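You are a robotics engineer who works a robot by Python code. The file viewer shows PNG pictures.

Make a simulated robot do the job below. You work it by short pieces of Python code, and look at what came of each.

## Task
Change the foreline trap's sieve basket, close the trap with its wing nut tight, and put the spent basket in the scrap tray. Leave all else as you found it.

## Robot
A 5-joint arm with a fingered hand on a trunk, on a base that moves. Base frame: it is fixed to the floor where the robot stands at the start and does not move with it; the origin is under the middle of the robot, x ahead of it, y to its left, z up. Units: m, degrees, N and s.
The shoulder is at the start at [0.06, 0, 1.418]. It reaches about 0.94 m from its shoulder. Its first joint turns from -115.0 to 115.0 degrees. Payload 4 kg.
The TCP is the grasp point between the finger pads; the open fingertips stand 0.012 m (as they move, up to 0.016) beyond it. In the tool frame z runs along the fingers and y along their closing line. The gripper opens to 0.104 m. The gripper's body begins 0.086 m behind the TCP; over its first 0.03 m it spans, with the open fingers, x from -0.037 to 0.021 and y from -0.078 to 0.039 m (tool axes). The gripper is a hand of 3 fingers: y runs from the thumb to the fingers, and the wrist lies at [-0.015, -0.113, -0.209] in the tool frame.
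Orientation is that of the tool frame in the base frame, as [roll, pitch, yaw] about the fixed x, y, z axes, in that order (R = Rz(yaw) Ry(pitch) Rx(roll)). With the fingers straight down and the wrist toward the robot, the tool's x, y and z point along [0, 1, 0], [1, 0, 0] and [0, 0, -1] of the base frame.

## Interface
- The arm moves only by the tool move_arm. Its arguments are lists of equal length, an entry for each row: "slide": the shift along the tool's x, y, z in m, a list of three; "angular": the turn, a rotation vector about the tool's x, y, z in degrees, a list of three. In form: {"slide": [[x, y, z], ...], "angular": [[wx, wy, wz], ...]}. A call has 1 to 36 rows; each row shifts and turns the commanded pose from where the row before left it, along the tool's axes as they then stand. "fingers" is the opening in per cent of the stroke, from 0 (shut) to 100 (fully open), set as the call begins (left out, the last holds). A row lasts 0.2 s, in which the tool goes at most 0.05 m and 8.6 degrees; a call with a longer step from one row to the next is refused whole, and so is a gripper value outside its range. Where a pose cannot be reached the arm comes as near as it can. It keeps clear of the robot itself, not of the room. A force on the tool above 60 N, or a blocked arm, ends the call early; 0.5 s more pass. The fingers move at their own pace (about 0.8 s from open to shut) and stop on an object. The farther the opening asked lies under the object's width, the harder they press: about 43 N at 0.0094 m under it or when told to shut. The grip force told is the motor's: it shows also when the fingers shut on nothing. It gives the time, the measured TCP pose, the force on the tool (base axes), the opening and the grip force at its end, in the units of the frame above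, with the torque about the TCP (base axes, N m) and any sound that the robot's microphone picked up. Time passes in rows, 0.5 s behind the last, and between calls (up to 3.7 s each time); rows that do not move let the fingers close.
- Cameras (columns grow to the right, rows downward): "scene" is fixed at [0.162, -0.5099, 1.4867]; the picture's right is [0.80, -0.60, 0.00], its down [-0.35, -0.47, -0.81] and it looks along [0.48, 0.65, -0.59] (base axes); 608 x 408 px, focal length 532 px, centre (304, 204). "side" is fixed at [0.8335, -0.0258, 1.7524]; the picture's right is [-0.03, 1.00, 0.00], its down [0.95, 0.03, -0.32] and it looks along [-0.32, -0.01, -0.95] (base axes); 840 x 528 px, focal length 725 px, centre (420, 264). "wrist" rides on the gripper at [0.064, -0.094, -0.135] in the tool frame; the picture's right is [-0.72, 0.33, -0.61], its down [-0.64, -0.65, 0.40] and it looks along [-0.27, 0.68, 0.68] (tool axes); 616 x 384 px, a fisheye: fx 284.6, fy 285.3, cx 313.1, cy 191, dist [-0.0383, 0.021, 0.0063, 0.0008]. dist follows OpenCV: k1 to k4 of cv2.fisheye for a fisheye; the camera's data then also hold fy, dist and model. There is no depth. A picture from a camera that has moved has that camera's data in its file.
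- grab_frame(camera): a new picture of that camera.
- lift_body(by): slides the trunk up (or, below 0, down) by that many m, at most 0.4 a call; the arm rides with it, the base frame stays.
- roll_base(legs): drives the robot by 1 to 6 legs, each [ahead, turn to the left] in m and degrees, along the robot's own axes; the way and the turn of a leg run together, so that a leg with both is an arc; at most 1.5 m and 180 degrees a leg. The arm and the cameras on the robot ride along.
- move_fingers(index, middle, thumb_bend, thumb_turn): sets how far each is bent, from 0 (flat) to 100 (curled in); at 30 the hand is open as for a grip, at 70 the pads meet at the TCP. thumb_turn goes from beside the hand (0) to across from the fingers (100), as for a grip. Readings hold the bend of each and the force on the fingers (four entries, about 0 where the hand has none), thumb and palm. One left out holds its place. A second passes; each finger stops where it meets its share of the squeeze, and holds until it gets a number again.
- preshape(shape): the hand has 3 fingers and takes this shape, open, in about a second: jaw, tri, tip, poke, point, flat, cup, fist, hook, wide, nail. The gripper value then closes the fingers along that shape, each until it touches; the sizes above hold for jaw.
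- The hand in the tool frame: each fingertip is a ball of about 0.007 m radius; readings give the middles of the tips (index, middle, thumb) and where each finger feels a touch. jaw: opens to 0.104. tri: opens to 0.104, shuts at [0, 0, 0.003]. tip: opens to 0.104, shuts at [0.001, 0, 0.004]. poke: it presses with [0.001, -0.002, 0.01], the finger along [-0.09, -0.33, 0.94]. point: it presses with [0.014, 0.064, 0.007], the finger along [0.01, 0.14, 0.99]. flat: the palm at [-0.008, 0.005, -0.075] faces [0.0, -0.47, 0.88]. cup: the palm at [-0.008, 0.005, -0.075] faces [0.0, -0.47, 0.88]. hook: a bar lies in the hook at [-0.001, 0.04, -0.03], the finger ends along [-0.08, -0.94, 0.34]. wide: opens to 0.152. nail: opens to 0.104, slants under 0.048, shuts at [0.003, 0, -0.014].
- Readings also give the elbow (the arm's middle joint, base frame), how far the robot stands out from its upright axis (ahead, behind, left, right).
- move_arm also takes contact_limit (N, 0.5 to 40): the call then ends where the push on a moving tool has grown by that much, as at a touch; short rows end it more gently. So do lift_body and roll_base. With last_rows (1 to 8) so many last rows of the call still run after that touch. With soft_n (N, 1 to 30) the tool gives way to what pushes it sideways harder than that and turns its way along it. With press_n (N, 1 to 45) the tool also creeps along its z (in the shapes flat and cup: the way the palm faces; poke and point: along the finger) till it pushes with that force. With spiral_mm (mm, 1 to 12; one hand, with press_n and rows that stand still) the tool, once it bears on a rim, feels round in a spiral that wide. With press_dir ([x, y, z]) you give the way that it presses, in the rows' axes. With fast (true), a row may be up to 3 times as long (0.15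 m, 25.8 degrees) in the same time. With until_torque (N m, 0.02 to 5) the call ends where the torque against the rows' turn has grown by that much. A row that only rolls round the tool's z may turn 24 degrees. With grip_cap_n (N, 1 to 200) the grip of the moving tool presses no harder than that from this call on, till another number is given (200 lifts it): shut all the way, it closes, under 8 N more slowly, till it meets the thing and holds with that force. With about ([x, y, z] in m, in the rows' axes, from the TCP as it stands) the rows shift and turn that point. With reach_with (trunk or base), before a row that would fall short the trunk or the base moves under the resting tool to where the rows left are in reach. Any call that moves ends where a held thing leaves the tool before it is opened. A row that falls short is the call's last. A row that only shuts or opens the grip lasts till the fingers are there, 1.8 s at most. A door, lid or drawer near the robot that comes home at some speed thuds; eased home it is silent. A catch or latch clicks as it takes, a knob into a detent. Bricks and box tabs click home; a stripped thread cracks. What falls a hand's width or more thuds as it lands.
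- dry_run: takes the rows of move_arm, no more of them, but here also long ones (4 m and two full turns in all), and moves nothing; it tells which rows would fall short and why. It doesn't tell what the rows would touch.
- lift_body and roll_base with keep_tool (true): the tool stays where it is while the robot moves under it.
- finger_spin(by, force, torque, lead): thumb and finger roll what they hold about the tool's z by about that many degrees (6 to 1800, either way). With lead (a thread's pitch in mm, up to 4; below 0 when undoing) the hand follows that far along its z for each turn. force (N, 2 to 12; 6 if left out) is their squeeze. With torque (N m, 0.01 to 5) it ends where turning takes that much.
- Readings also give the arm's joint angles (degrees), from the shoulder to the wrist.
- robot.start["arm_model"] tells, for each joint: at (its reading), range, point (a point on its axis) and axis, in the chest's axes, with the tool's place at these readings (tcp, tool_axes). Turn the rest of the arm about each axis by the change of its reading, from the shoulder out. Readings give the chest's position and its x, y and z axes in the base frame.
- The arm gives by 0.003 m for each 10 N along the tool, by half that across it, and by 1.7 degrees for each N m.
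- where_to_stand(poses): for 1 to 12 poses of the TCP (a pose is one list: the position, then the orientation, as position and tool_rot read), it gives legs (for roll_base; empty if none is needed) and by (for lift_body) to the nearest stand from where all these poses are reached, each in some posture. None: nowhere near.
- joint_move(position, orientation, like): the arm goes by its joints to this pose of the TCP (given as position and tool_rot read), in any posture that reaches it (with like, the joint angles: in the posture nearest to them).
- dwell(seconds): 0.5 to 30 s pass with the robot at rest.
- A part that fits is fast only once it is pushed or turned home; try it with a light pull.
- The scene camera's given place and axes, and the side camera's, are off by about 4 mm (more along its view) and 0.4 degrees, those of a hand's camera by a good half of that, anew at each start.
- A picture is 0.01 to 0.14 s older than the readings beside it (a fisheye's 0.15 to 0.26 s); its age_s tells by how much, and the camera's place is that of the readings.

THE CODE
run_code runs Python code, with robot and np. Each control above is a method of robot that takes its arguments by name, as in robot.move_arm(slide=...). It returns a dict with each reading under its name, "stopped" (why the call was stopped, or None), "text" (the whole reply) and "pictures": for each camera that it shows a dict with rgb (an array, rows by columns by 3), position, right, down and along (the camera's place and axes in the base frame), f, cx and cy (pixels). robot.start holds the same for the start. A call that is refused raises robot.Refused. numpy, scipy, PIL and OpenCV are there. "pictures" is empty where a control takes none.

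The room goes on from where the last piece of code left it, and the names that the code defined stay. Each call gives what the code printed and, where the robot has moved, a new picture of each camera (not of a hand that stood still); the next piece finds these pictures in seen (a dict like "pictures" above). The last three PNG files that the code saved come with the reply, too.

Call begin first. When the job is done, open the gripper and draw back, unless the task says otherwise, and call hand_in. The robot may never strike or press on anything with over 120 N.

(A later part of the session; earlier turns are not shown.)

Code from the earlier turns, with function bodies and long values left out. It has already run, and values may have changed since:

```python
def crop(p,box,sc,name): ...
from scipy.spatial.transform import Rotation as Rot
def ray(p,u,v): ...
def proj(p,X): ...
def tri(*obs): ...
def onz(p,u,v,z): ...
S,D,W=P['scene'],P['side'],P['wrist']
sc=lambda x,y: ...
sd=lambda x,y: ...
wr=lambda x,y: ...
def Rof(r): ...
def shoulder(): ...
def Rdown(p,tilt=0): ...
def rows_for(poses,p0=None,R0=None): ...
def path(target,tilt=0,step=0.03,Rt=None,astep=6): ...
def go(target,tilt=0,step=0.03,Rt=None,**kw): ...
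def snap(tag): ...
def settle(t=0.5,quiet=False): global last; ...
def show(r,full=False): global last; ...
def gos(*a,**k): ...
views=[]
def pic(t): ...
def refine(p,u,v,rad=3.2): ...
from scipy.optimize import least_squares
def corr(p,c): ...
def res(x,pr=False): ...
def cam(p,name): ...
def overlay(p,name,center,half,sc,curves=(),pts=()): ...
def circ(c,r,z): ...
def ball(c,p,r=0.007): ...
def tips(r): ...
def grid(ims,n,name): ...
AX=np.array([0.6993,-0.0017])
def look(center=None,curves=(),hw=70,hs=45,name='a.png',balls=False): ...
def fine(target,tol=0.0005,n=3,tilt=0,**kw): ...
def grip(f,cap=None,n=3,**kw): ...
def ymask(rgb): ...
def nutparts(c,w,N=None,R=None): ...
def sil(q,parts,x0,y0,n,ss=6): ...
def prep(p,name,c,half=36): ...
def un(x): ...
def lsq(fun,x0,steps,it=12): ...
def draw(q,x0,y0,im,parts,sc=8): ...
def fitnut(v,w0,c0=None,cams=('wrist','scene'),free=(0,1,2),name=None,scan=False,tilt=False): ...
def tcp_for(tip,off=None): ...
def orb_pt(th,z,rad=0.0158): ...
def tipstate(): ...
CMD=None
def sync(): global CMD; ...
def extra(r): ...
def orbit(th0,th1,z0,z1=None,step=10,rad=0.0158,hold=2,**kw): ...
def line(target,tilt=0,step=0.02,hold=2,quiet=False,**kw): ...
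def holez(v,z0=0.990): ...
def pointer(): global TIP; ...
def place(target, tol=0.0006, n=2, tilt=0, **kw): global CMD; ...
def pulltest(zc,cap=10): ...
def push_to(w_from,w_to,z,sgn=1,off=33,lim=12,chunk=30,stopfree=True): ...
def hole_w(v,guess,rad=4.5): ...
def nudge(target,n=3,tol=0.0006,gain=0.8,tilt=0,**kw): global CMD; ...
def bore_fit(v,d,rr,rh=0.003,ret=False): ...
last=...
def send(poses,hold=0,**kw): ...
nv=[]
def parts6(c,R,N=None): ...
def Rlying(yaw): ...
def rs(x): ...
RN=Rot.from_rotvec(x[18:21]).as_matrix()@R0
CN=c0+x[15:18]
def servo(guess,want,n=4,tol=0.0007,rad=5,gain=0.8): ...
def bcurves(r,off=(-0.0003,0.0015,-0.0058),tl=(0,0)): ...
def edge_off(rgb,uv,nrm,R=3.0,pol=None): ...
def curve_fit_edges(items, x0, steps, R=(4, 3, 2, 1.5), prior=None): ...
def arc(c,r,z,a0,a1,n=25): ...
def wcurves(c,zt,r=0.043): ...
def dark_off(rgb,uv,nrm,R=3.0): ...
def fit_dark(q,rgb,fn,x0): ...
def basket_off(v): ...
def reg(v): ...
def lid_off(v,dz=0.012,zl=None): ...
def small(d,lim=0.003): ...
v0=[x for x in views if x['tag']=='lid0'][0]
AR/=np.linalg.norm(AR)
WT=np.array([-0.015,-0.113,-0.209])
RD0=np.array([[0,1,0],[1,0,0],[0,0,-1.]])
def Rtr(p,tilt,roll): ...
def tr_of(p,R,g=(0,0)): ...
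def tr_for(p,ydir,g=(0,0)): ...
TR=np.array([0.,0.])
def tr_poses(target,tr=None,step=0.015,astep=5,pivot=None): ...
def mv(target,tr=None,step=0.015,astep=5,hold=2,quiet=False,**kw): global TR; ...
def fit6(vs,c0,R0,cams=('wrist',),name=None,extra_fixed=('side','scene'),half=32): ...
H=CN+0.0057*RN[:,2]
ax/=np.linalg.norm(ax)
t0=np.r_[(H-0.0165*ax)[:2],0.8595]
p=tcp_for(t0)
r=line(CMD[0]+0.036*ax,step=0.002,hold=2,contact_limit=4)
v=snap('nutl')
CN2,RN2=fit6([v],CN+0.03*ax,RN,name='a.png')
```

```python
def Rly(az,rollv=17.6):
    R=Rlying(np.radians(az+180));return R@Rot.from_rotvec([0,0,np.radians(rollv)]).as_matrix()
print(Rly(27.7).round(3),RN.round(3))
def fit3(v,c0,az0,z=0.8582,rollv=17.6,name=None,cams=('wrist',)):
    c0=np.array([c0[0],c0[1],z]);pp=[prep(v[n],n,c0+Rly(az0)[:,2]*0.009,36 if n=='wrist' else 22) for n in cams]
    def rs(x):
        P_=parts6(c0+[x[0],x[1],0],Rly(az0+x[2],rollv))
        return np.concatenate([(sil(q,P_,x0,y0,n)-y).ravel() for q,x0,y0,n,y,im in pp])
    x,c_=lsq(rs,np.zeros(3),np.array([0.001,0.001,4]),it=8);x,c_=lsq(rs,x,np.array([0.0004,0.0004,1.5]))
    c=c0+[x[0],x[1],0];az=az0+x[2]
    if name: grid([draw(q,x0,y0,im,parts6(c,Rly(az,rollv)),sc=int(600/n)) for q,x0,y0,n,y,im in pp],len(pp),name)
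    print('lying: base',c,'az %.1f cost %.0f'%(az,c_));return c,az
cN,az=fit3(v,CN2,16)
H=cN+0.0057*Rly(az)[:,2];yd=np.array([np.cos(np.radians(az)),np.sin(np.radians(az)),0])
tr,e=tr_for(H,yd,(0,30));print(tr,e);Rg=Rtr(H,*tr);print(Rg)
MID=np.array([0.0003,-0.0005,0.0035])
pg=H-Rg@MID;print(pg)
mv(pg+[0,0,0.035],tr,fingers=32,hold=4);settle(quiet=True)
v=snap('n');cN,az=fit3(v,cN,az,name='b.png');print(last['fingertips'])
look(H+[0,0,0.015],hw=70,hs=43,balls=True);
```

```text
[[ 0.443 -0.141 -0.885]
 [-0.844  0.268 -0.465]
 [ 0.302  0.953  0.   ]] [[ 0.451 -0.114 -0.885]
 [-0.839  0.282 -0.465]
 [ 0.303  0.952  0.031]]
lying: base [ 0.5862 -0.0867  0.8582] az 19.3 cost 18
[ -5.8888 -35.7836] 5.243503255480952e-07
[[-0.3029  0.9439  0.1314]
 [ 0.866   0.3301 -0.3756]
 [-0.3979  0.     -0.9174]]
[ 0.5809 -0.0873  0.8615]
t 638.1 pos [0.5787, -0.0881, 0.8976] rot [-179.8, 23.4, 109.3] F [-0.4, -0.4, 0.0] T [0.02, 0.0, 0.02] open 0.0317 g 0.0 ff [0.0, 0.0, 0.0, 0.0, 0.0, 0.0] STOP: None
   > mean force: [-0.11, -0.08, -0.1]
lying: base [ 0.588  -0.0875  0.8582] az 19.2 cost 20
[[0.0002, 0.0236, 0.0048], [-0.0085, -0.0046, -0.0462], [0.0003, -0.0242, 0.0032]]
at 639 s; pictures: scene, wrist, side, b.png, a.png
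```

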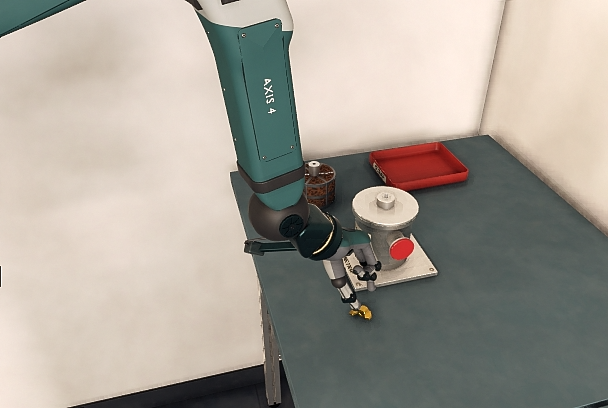

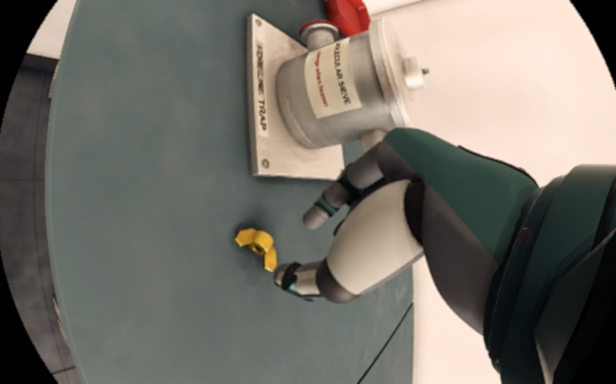

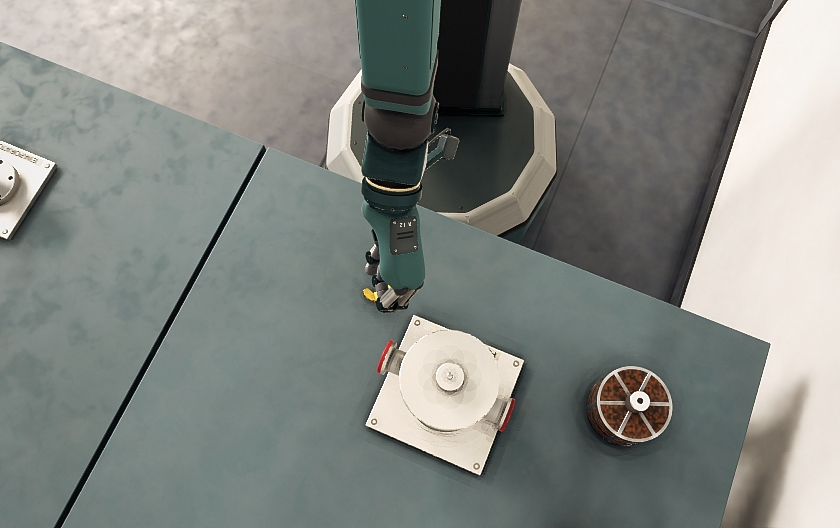

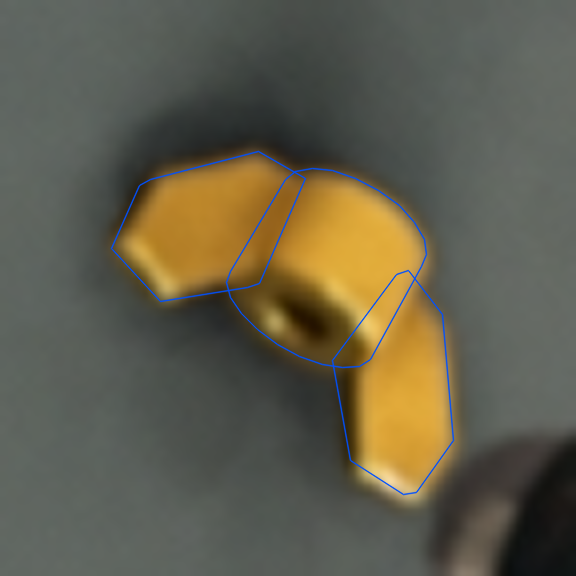

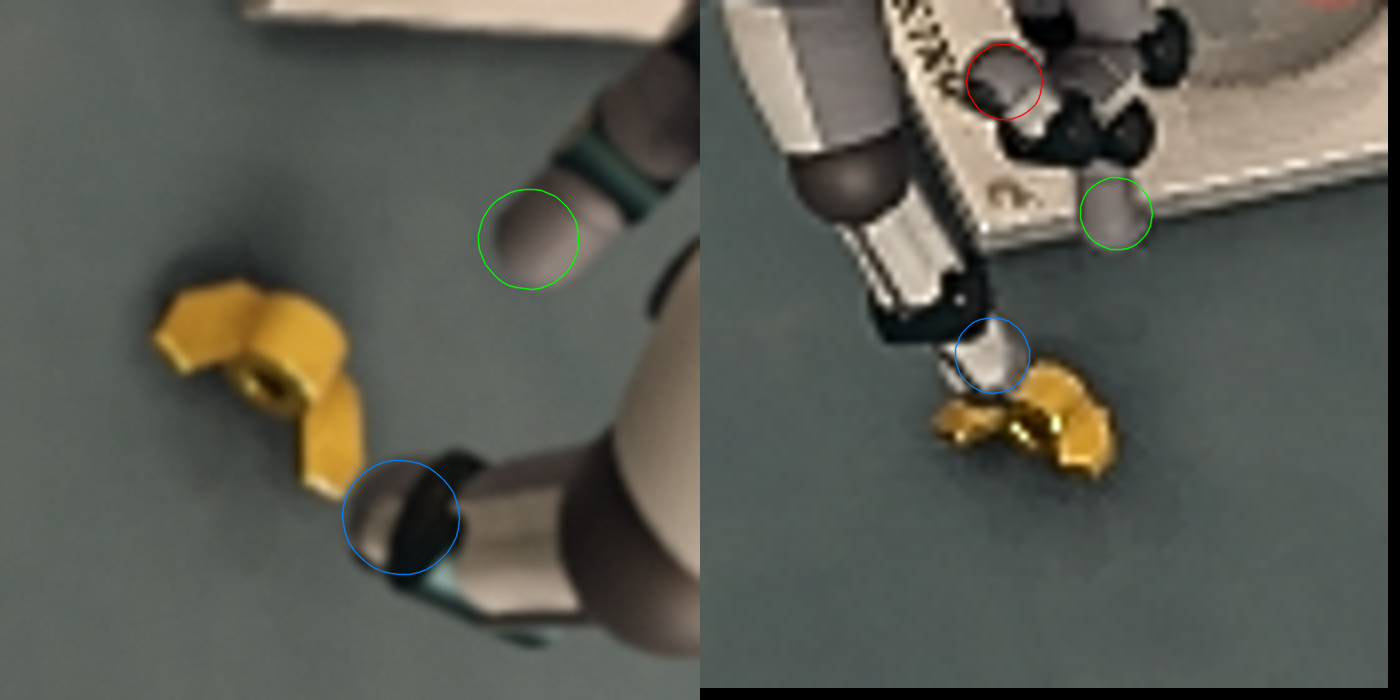

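```python
def hub_err(cN,az):
    H=cN+0.0057*Rly(az)[:,2];t=tips(last);m=0.5*(t[0]+t[2])+Rof(last)@[-0.0007,0,0]
    return H-m
e=hub_err(cN,az);print(e)
mv(CMD[0]+[e[0],e[1],e[2]+0.012],step=0.005,hold=4,contact_limit=3);settle(quiet=True)
for i in range(3):
    v=snap('n');cN,az=fit3(v,cN,az);e=hub_err(cN,az);print('err',(e*1000).round(1))
    if np.linalg.norm(e[:2])<0.0009 or i==2: break
    mv(CMD[0]+small(0.7*np.r_[e[:2],0]),hold=4,quiet=True);settle(quiet=True)
r=mv(CMD[0]+[0,0,e[2]+0.0005],step=0.001,hold=3,contact_limit=2.5);print(tips(last))
v=look(H,hw=43,hs=29);cN_,az_=fit3(v,cN,az);print('err',(hub_err(cN_,az_)*1000).round(1),(hub_err(cN,az)*1000).round(1))
```

```text
[ 0.0036  0.0007 -0.0358]
t 640.6 pos [0.5817, -0.0847, 0.8718] rot [-179.7, 23.4, 109.4] F [0.2, 0.2, -0.3] T [-0.02, -0.02, -0.01] open 0.0317 g 0.2 ff [0.1, 0.2, 0.1, 0.0, 0.0, 0.1] STOP: None
   > mean force: [0.09, 0.16, -0.13]
lying: base [ 0.5873 -0.0887  0.8582] az 21.2 cost 161
err [ -0.2  -4.1 -10.1]
lying: base [ 0.5877 -0.0865  0.8582] az 21.5 cost 135
err [-0.3  1.6 -9.5]
lying: base [ 0.5863 -0.0871  0.8582] az 21.6 cost 136
err [ -1.5   0.2 -10.5]
t 647.3 pos [0.5816, -0.087, 0.8629] rot [-179.8, 23.3, 109.3] F [-0.1, -0.6, 1.1] T [-0.03, -0.01, 0.02] open 0.0317 g 0.1 ff [1.0, 0.1, 0.0, 0.1, 0.0, 0.1] STOP: None
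   > mean force: [0.21, -0.29, 0.97]
   > touch: [[0.0033, 0.0248, 0.0131], -, -]
[array([ 0.6044, -0.0809,  0.8583]), array([ 0.5739, -0.0786,  0.9087]), array([ 0.5591, -0.0959,  0.8599])]
lying: base [ 0.5881 -0.0892  0.8582] az 22.2 cost 149
err [ 0.8 -2.3 -1.2] [-1.  -0.2 -1.2]
at 647 s; pictures: scene, wrist, side, a.png
```

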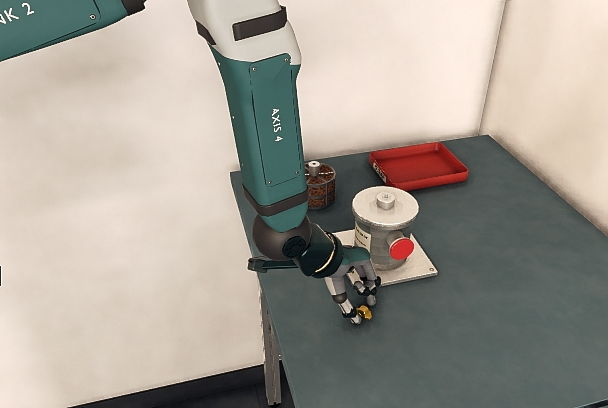

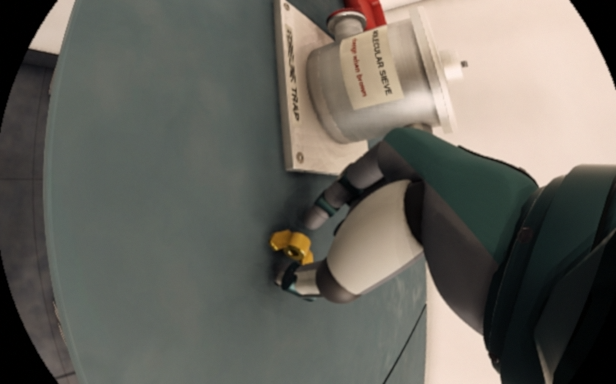

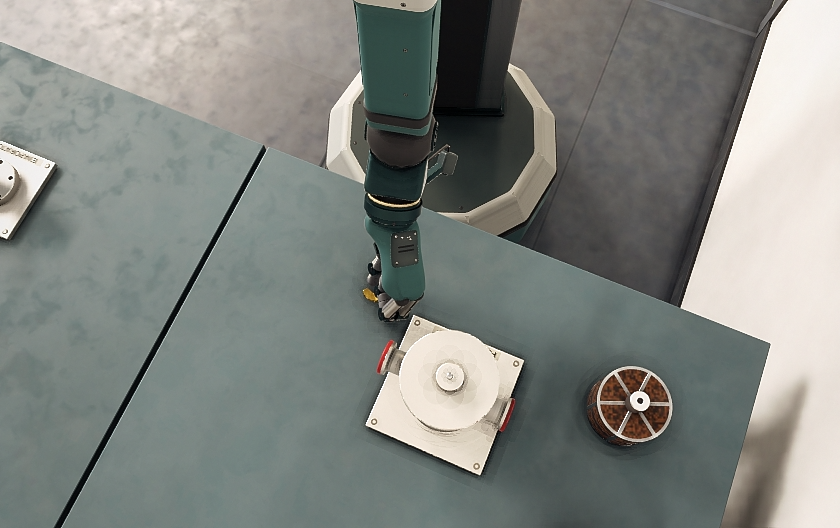

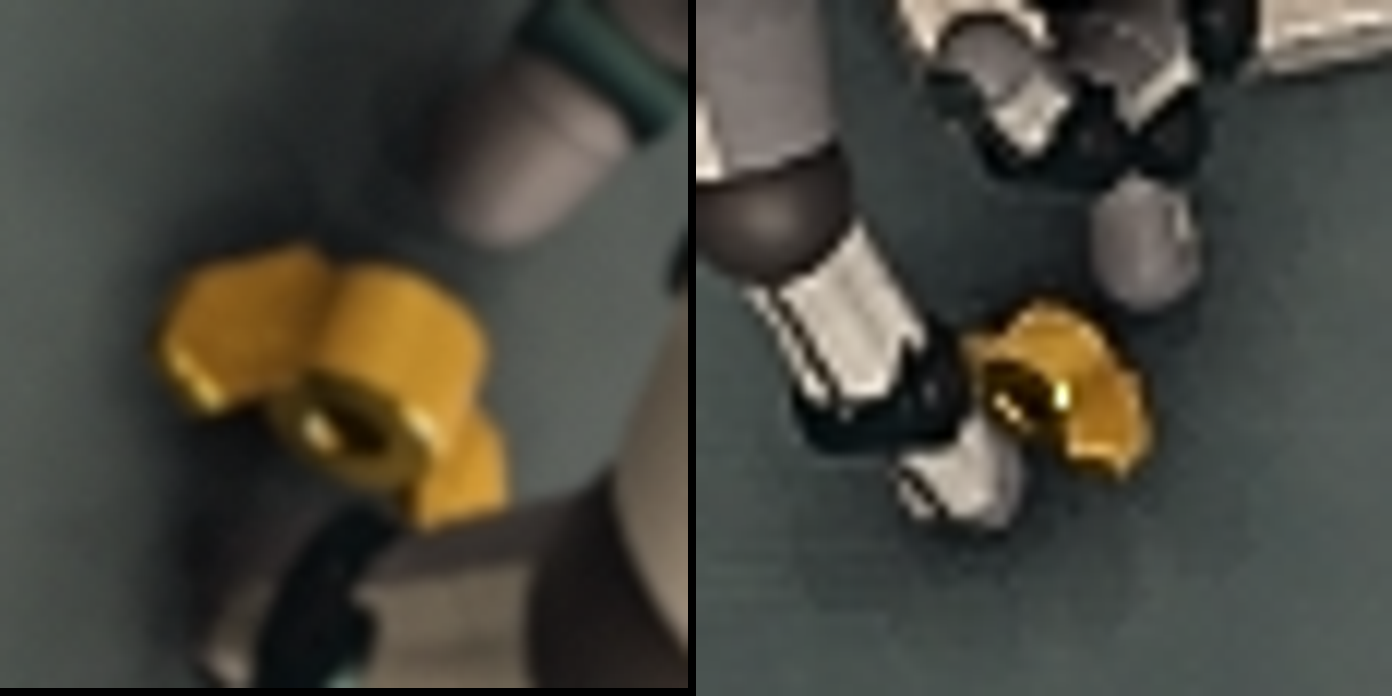

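```python
mv(CMD[0]+[0.0003,-0.001,0.0003],hold=3,quiet=True)
grip(0,cap=6,n=10);print(extra(last))
v1=snap('p')
r=mv(CMD[0]+[0,0,0.008],step=0.002,hold=3);print(last['fingertips'])
v2=snap('p');settle(4);print(last['fingertips']);v3=snap('p')
grid([overlay(v_[n],n,np.array(v_['r']['position']),h,int(230/h)) for n,h in (('wrist',38),('scene',23)) for v_ in (v1,v2,v3)],3,'a.png')
```

```text
t 651.8 pos [0.5817, -0.0875, 0.8634] rot [-179.8, 23.3, 109.3] F [-0.8, 0.6, 1.1] T [0.02, 0.01, 0.0] open 0.0092 g 2.6 ff [4.1, 0.0, 0.0, 0.1, 2.6, 0.0] STOP: None
   > mean force: [0.33, 0.04, 1.88]
   > touch: [[0.0017, 0.0051, 0.0044], -, [0.0003, -0.0066, 0.0011]]
   tips [[0.0008, 0.0083, 0.0036], [-0.01, -0.0034, -0.0543], [0.0005, -0.013, 0.0013]] [70.0, 97.0, 65.0, 100.0]
['touch: [[0.0017, 0.0051, 0.0044], -, [0.0003, -0.0066, 0.0011]]']
t 653.5 pos [0.5814, -0.0874, 0.8695] rot [-179.8, 23.3, 109.4] F [-0.1, 0.1, 0.4] T [0.02, 0.0, 0.03] open 0.0095 g 3.5 ff [2.7, 0.1, 0.0, 0.1, 2.4, 0.1] STOP: None
   > mean force: [0.03, -0.27, -0.09]
   > touch: [[-0.0003, 0.0048, 0.0023], -, [0.0002, -0.0076, 0.0003]]
[[0.0008, 0.0083, 0.0036], [-0.01, -0.0034, -0.0543], [0.0005, -0.013, 0.0013]]
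t 657.5 pos [0.5814, -0.0874, 0.8695] rot [-179.8, 23.3, 109.4] F [-0.1, -0.1, -0.1] T [0.0, -0.02, -0.03] open 0.0095 g 3.3 ff [2.7, 0.0, 0.0, 0.0, 2.2, 0.1] STOP: None
   > mean force: [-0.06, -0.09, -0.31]
   > touch: [[-0.0003, 0.0039, 0.0013], -, [-0.0007, -0.0065, 0.0009]]
[[0.0008, 0.0083, 0.0036], [-0.01, -0.0034, -0.0543], [0.0005, -0.013, 0.0013]]
at 658 s; pictures: scene, wrist, side, a.png
```

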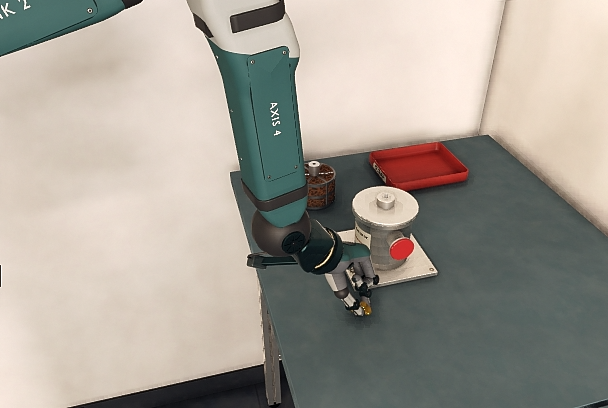

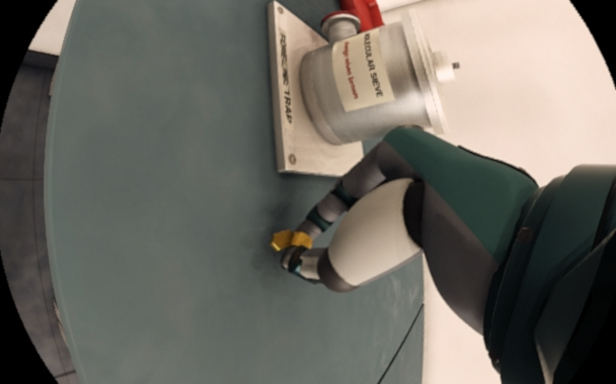

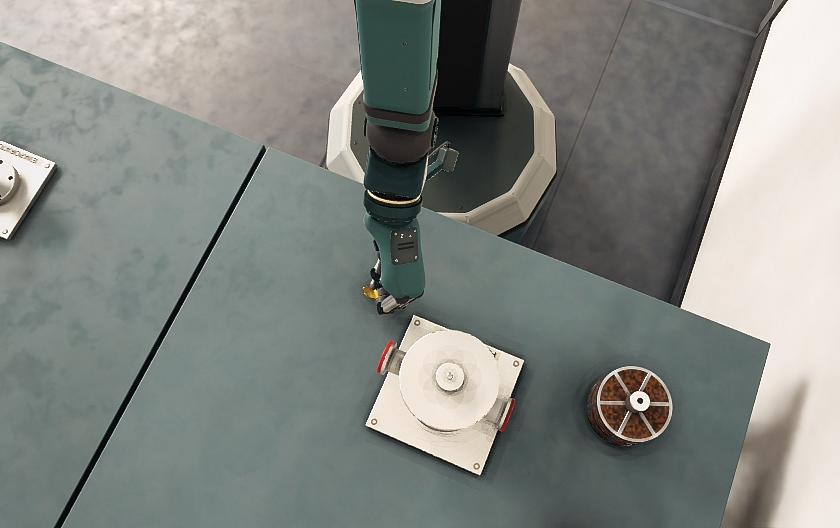

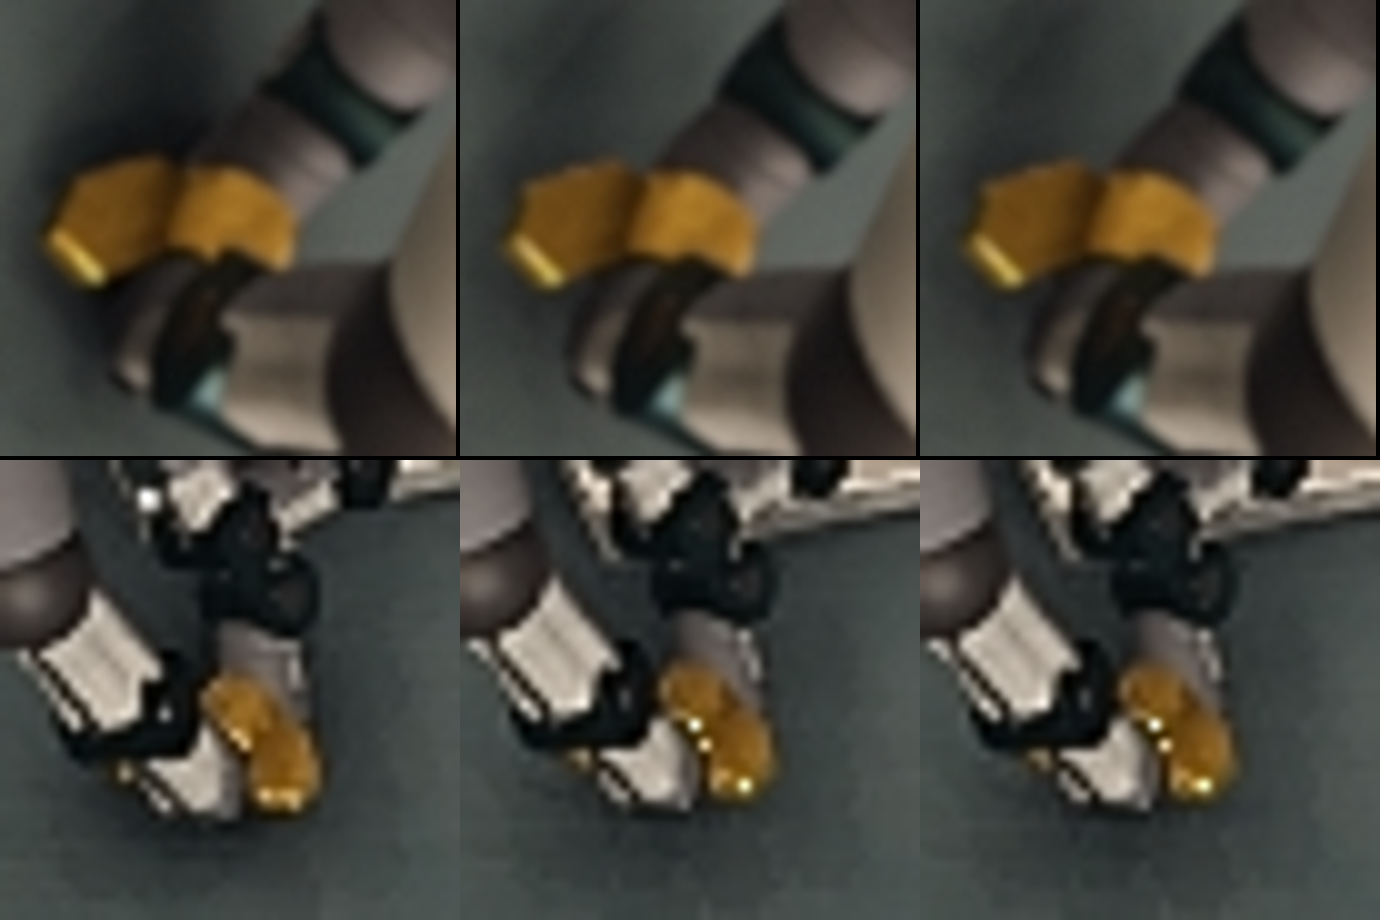

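```python
qd=cam(D,'side')
K1=onz(qd,220+774/4-.375,240+298/4-.375,0.8587);K3=onz(qd,220+584/4-.375,240+742/4-.375,0.8587);print(K1,K3,np.linalg.norm(K3-K1))
EU=(K3-K1);EU/=np.linalg.norm(EU);EO=np.array([EU[1],-EU[0],0]);print(EU,EO,np.degrees(np.arctan2(EO[1],EO[0])))
vv=nv[0];print(proj(cam(vv['wrist'],'wrist'),np.array([K1,K1+0.05*EU])))
tgt_idx=K1+0.018*EU+0.0125*EO;tgt_idx[2]=0.8585
ydir=EO*np.cos(np.radians(37))+[0,0,-np.sin(np.radians(37))]
f_=least_squares(lambda x:(lambda R:[np.cross(R[:,1],EO)[2],R[2,0]+0.05])(Rtr(tgt_idx,*x)),(37,100));trE=f_.x;RE=Rtr(tgt_idx,*trE);print(trE,RE)
IDX=np.array(last['fingertips'][0]);pE=tgt_idx-RE@IDX;print(pE)
W1=np.array([0.575,-0.115,0.885])
ps,_=tr_poses(W1,(37,0));c_=CMD
CMD=ps[-1];T_=TR;TR=np.array([37.,0]);ps2,_=tr_poses(W1,trE,astep=6);CMD=c_;TR=T_
sl,an=rows_for(ps+ps2,*CMD);print(len(sl));print(robot.dry_run(slide=sl[:36],angular=an[:36])['text'])
# clearance of a rough hand hull against bench and trap
HP=np.array([[x,y,z] for x in (-0.037,0.024) for y,z in ((-0.078,-0.086),(-0.078,-0.129),(0.039,-0.086),(0.039,-0.129),(0.05,-0.035),(-0.045,-0.04))]+[[0.064+a,-0.094+b,-0.135+c] for a in (-0.025,0.025) for b in (-0.025,0.025) for c in (-0.025,0.015)])
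def clear(p,R):
    X=p+HP@R.T;d=np.linalg.norm(X[:,:2]-AX,axis=1);m=X[:,2]<0.995
    return round(X[:,2].min()-0.8505,3),round((d[m].min()-0.056) if m.any() else 9,3)
print([clear(*x) for x in (ps+ps2)[::3]],clear(pE,RE))
```

```text
[ 0.6018 -0.0444  0.8587] [ 0.7421 -0.0977  0.8587] 0.15009841477440877
[ 0.9347 -0.3555  0.    ] [-0.3555 -0.9347  0.    ] -110.82484872881389
[[214.2471 195.9934]
 [250.4571 163.7913]]
[39.8946 99.0427] [[ 0.946  -0.2858  0.1528]
 [-0.3203 -0.7515  0.5768]
 [-0.05   -0.5946 -0.8025]]
[ 0.6152 -0.058   0.8664]
33
every row is in reach
fingertips at the last pose, as now bent (base frame): [[0.571, -0.118, 0.877], [0.554, -0.137, 0.931], [0.578, -0.104, 0.891]]
[(np.float64(0.044), np.float64(0.031)), (np.float64(0.045), np.float64(0.025)), (np.float64(0.045), np.float64(0.019)), (np.float64(0.042), np.float64(0.025)), (np.float64(0.038), np.float64(0.041)), (np.float64(0.032), np.float64(0.061)), (np.float64(0.032), np.float64(0.084)), (np.float64(0.031), np.float64(0.087)), (np.float64(0.031), np.float64(0.085)), (np.float64(0.031), np.float64(0.085)), (np.float64(0.031), np.float64(0.088))] (np.float64(0.013), np.float64(0.02))
at 658 s; pictures: scene, wrist, side
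```

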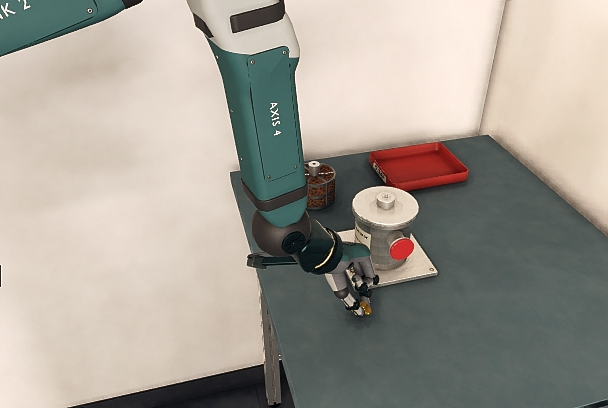

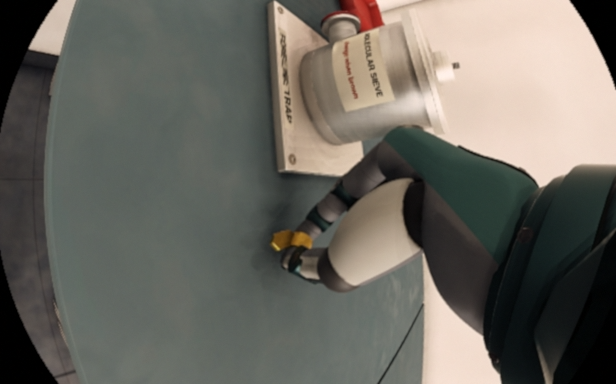

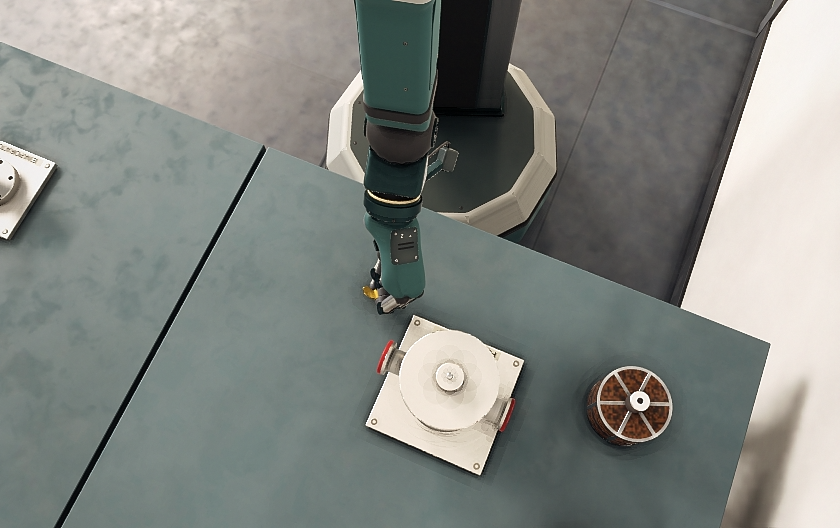

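```python
grip(0,cap=7,n=4)
W1=np.array([0.57,-0.15,0.882])
def held(): 
    ok=last['opening']>0.005 and last['finger forces'][0]>1 and last['finger forces'][4]>1
    print('   held',ok,last['opening'],last['finger forces'],last['fingertips']);return ok
mv(W1,step=0.008,quiet=True);assert held()
mv(W1,(37,0),astep=5,quiet=True,contact_limit=8);assert held() and not last['stopped']
mv(W1,trE,astep=5,contact_limit=8);assert held()
v=look(np.array(last['position']),hw=43,hs=35)
```

```text
t 658.4 pos [0.5814, -0.0874, 0.8695] rot [-179.8, 23.3, 109.4] F [-0.5, 0.0, -0.2] T [-0.05, 0.0, 0.01] open 0.0095 g 3.3 ff [2.7, 0.0, 0.0, 0.0, 2.2, 0.0] STOP: None
   > mean force: [-0.2, -0.12, 0.02]
   > touch: [[-0.0002, 0.0039, 0.0012], -, [-0.0003, -0.008, 0.0006]]
   tips [[0.0008, 0.0083, 0.0036], [-0.01, -0.0034, -0.0543], [0.0005, -0.013, 0.0013]] [69.0, 97.0, 65.0, 100.0]
   held True 0.0095 [2.7, 0.0, 0.0, 0.0, 2.3, 0.1] [[0.0008, 0.0083, 0.0036], [-0.01, -0.0034, -0.0543], [0.0005, -0.013, 0.0013]]
   held True 0.0069 [2.7, 0.0, 0.0, 0.0, 2.2, 0.0] [[0.0008, 0.007, 0.0036], [-0.01, -0.0034, -0.0543], [0.0006, -0.0122, 0.0023]]
t 669.1 pos [0.5656, -0.1488, 0.8827] rot [-143.5, 2.8, -29.1] F [0.2, 0.0, -0.3] T [0.04, 0.0, 0.01] open 0.0077 g 3.2 ff [2.6, 0.0, 0.1, 0.0, 2.2, 0.0] STOP: None
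   > mean force: [-0.31, -0.08, -0.04]
   > touch: [[0.0005, 0.0042, 0.0022], -, [0.0001, -0.007, 0.0003]]
   held True 0.0077 [2.6, 0.0, 0.1, 0.0, 2.2, 0.0] [[0.0005, 0.0075, 0.004], [-0.01, -0.0034, -0.0543], [0.0009, -0.0132, 0.0023]]
at 669 s; pictures: scene, wrist, side, a.png
```

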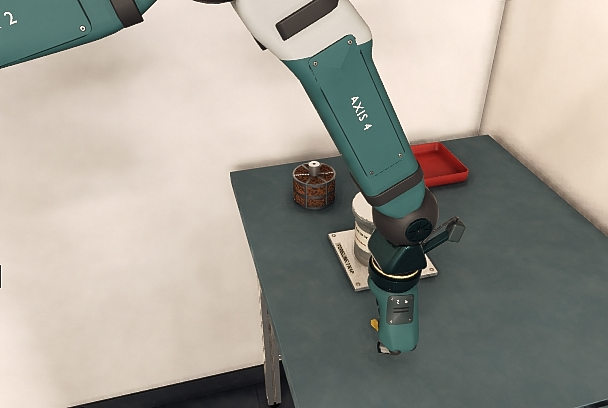

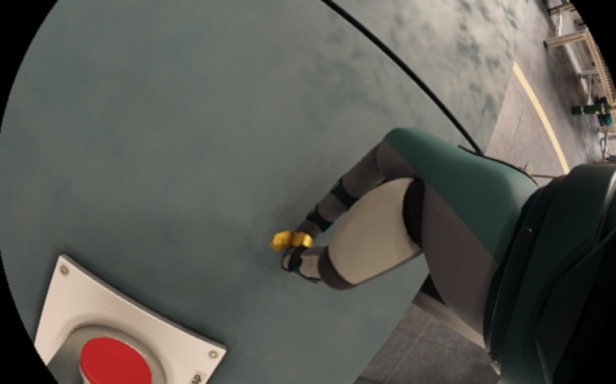

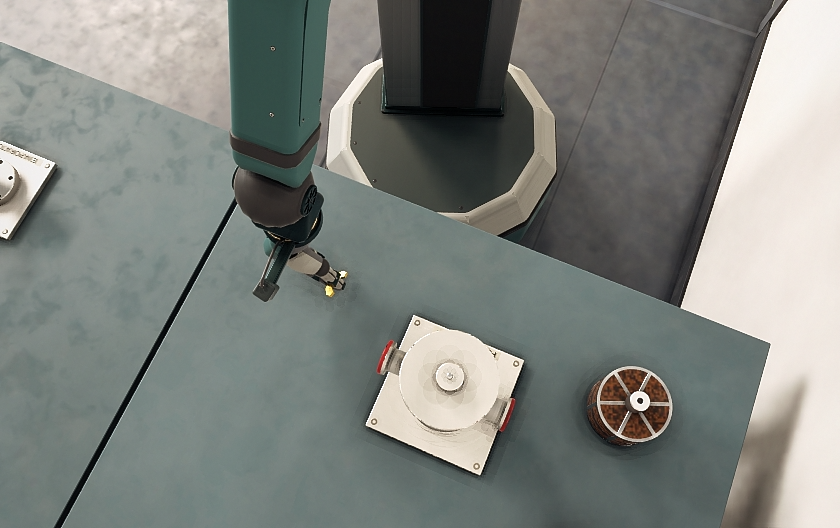

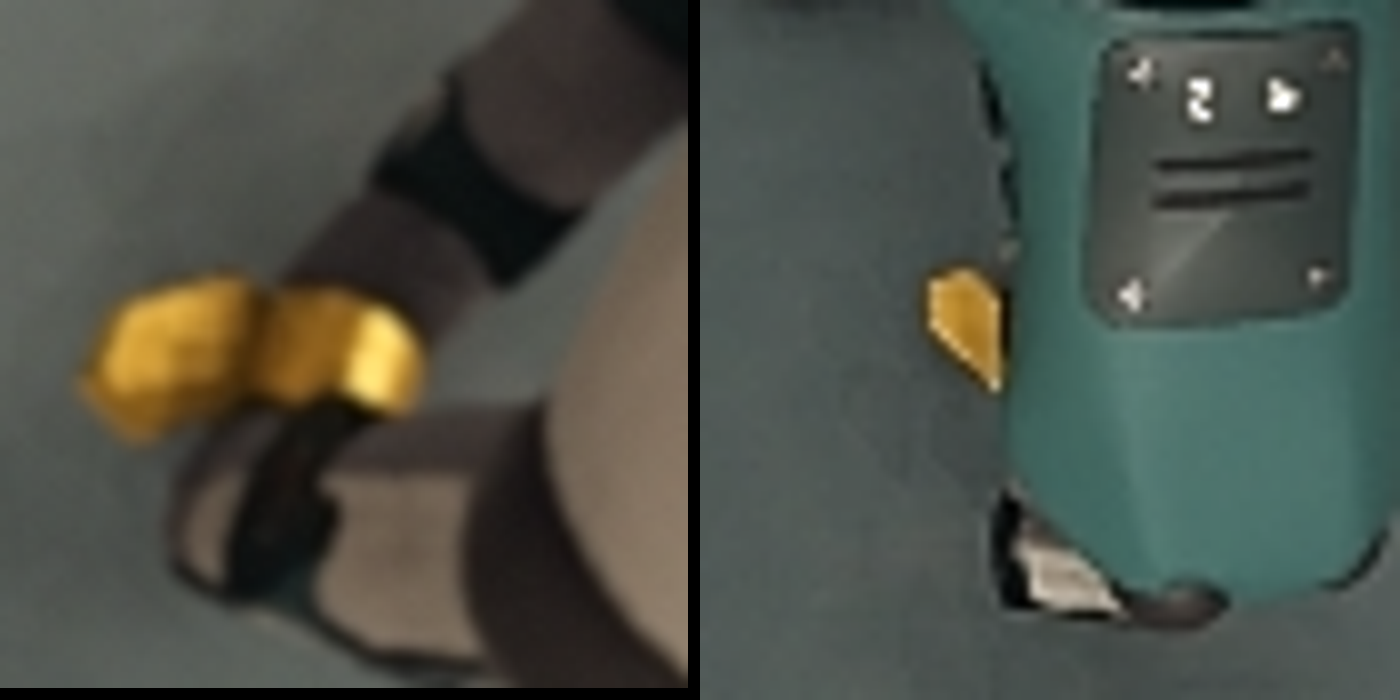

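```python
mv(pE+0.02*EO+[0,0,0.014],trE,step=0.008,hold=3,contact_limit=5);assert held()
r=mv(CMD[0]+[0,0,-0.018],step=0.001,hold=2,contact_limit=2);print(tips(last));held()
mv(CMD[0]+[0,0,0.001],hold=4);settle(quiet=True)
def uh(X): return np.round([(X-K1)@EU*1000,(X-K1)@EO*1000,(X[2]-0.8505)*1000],1)
print([uh(t) for t in tips(last)])
edge=[np.linspace(K1,K3,30),np.linspace(K1,K3,30)-[0,0,0.008],np.linspace(K1,K1-0.05*EO,10)]
v=look(np.array(last['position'])-0.01*EO,edge,hw=70,hs=43)
```

```text
t 673.2 pos [0.6068, -0.0755, 0.8794] rot [-143.5, 2.9, -20.6] F [0.2, 0.7, 0.2] T [0.01, -0.02, 0.0] open 0.0077 g 2.8 ff [2.6, 0.0, 0.0, 0.0, 2.1, 0.0] STOP: None
   > mean force: [0.07, 0.26, -0.47]
   > touch: [[0.0003, 0.0036, 0.0022], -, [0.0002, -0.0071, 0.0013]]
   held True 0.0077 [2.6, 0.0, 0.0, 0.0, 2.1, 0.0] [[0.0005, 0.0075, 0.004], [-0.01, -0.0034, -0.0543], [0.0009, -0.0132, 0.0023]]
   !! ["stopped in row 18: the force on the tool changed by as much as was asked; the commanded pose now lies on the row's line, as far along as the tool got"]
t 677.3 pos [0.6045, -0.0757, 0.8659] rot [-143.5, 2.9, -20.6] F [0.7, 0.4, 1.3] T [0.0, -0.01, 0.01] open 0.0077 g 3.4 ff [4.1, 0.0, 0.0, 0.0, 2.6, 0.0] STOP: stopped in row 18: the force on the tool changed by as much as was asked; the commanded pose now lies on the row's line, as far along as the tool got
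   > touch: [[0.001, 0.005, 0.0041], -, [-0.0003, -0.0078, 0.0006]]
   > stopped in row 18: the force on the tool changed by as much as was asked; the commanded pose now lies on the row's line, as far along as the tool got
[array([ 0.6035, -0.0805,  0.8596]), array([ 0.5869, -0.1007,  0.912 ]), array([ 0.6098, -0.0649,  0.8718])]
   held True 0.0077 [4.1, 0.0, 0.0, 0.0, 2.6, 0.0] [[0.0011, 0.0076, 0.0022], [-0.01, -0.0034, -0.0543], [0.0009, -0.0132, 0.0023]]
t 678.4 pos [0.6046, -0.0757, 0.8659] rot [-143.5, 2.9, -20.6] F [-0.5, -0.5, 1.1] T [0.02, 0.0, -0.01] open 0.0077 g 3.0 ff [4.0, 0.0, 0.0, 0.0, 2.5, 0.0] STOP: None
   > mean force: [-0.63, -0.03, 0.88]
   > touch: [[0.0006, 0.0049, 0.0038], -, [0.0007, -0.0071, 0.0011]]
[array([14.6, 33.1,  9.1]), array([ 6.2, 57.9, 61.5]), array([14.9, 16.3, 21.3])]
at 679 s; pictures: scene, wrist, side, a.png
```

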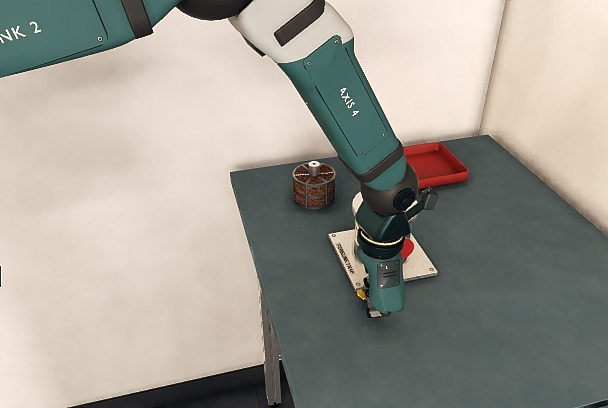

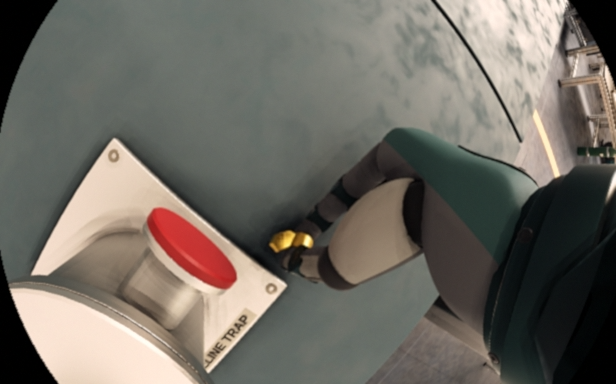

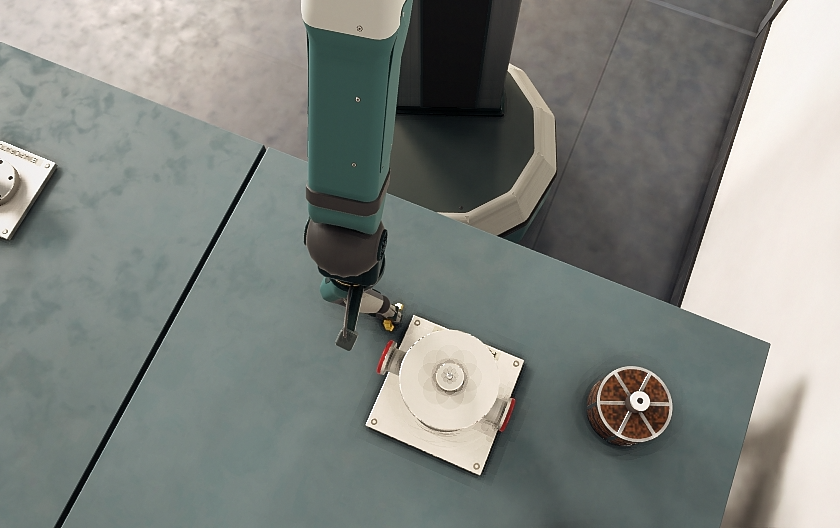

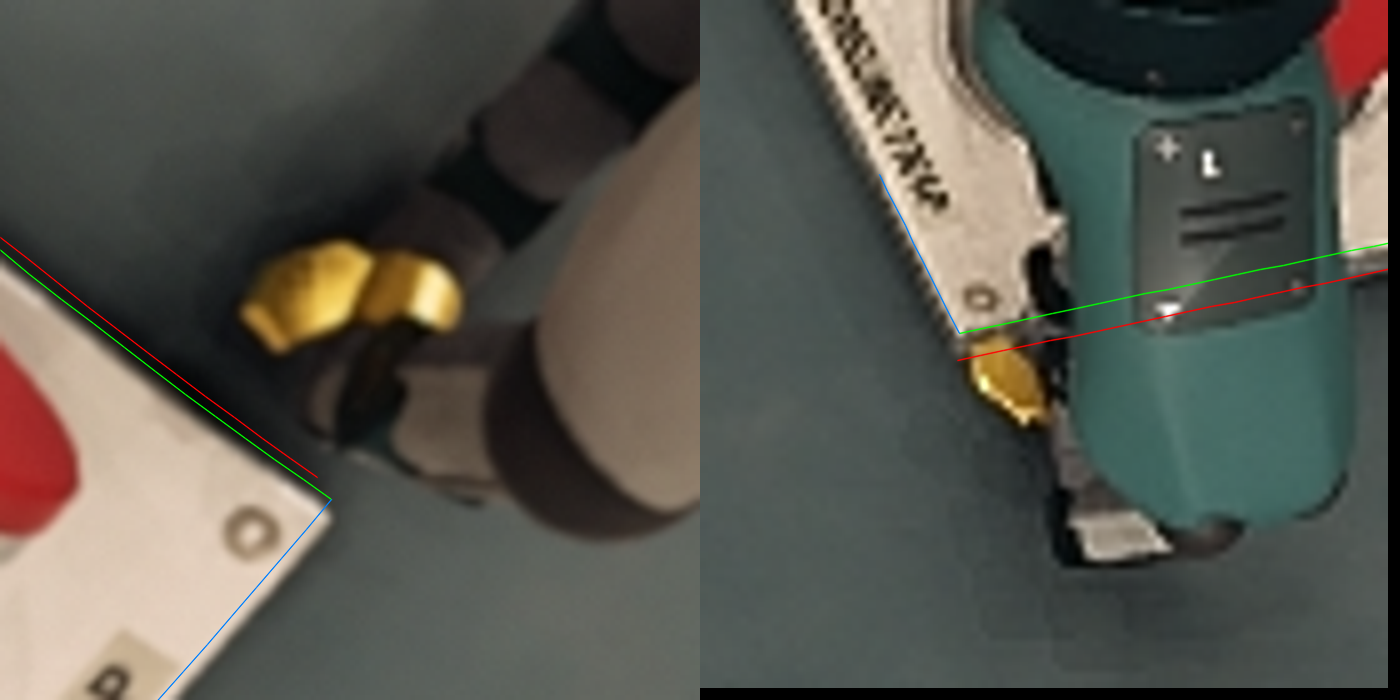

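```python
mv(CMD[0]+[0,0,0.0012],hold=3,quiet=True);print([uh(t) for t in tips(last)]);held()
mv(CMD[0]-0.017*EO+0.003*EU,step=0.002,hold=4,contact_limit=2.5);settle(quiet=True);print([uh(t) for t in tips(last)]);held()
v=look(np.array(last['position'])-0.005*EO,edge,hw=43,hs=29)
```

```text
[array([14.5, 33.5,  9.2]), array([ 6.2, 58.3, 61.7]), array([14.9, 16.7, 21.4])]
   held True 0.0077 [2.8, 0.1, 0.0, 0.1, 2.2, 0.1] [[0.0011, 0.0076, 0.0022], [-0.01, -0.0034, -0.0543], [0.0009, -0.0132, 0.0023]]
t 682.6 pos [0.6135, -0.0612, 0.8675] rot [-143.5, 3.0, -18.6] F [-0.1, 0.1, 0.0] T [0.01, 0.01, 0.02] open 0.0077 g 3.0 ff [2.9, 0.0, 0.0, 0.0, 2.1, 0.1] STOP: None
   > mean force: [-0.23, 0.08, -0.37]
   > touch: [[-0.0001, 0.0046, 0.0027], -, [-0.0003, -0.007, 0.0009]]
[array([18. , 16.3, 10.8]), array([10.6, 41.4, 63.2]), array([17.8, -0.5, 23. ])]
   held True 0.0077 [2.8, 0.0, 0.1, 0.0, 2.2, 0.0] [[0.0011, 0.0076, 0.0022], [-0.01, -0.0034, -0.0543], [0.0009, -0.0132, 0.0023]]
at 683 s; pictures: scene, wrist, side, a.png
```

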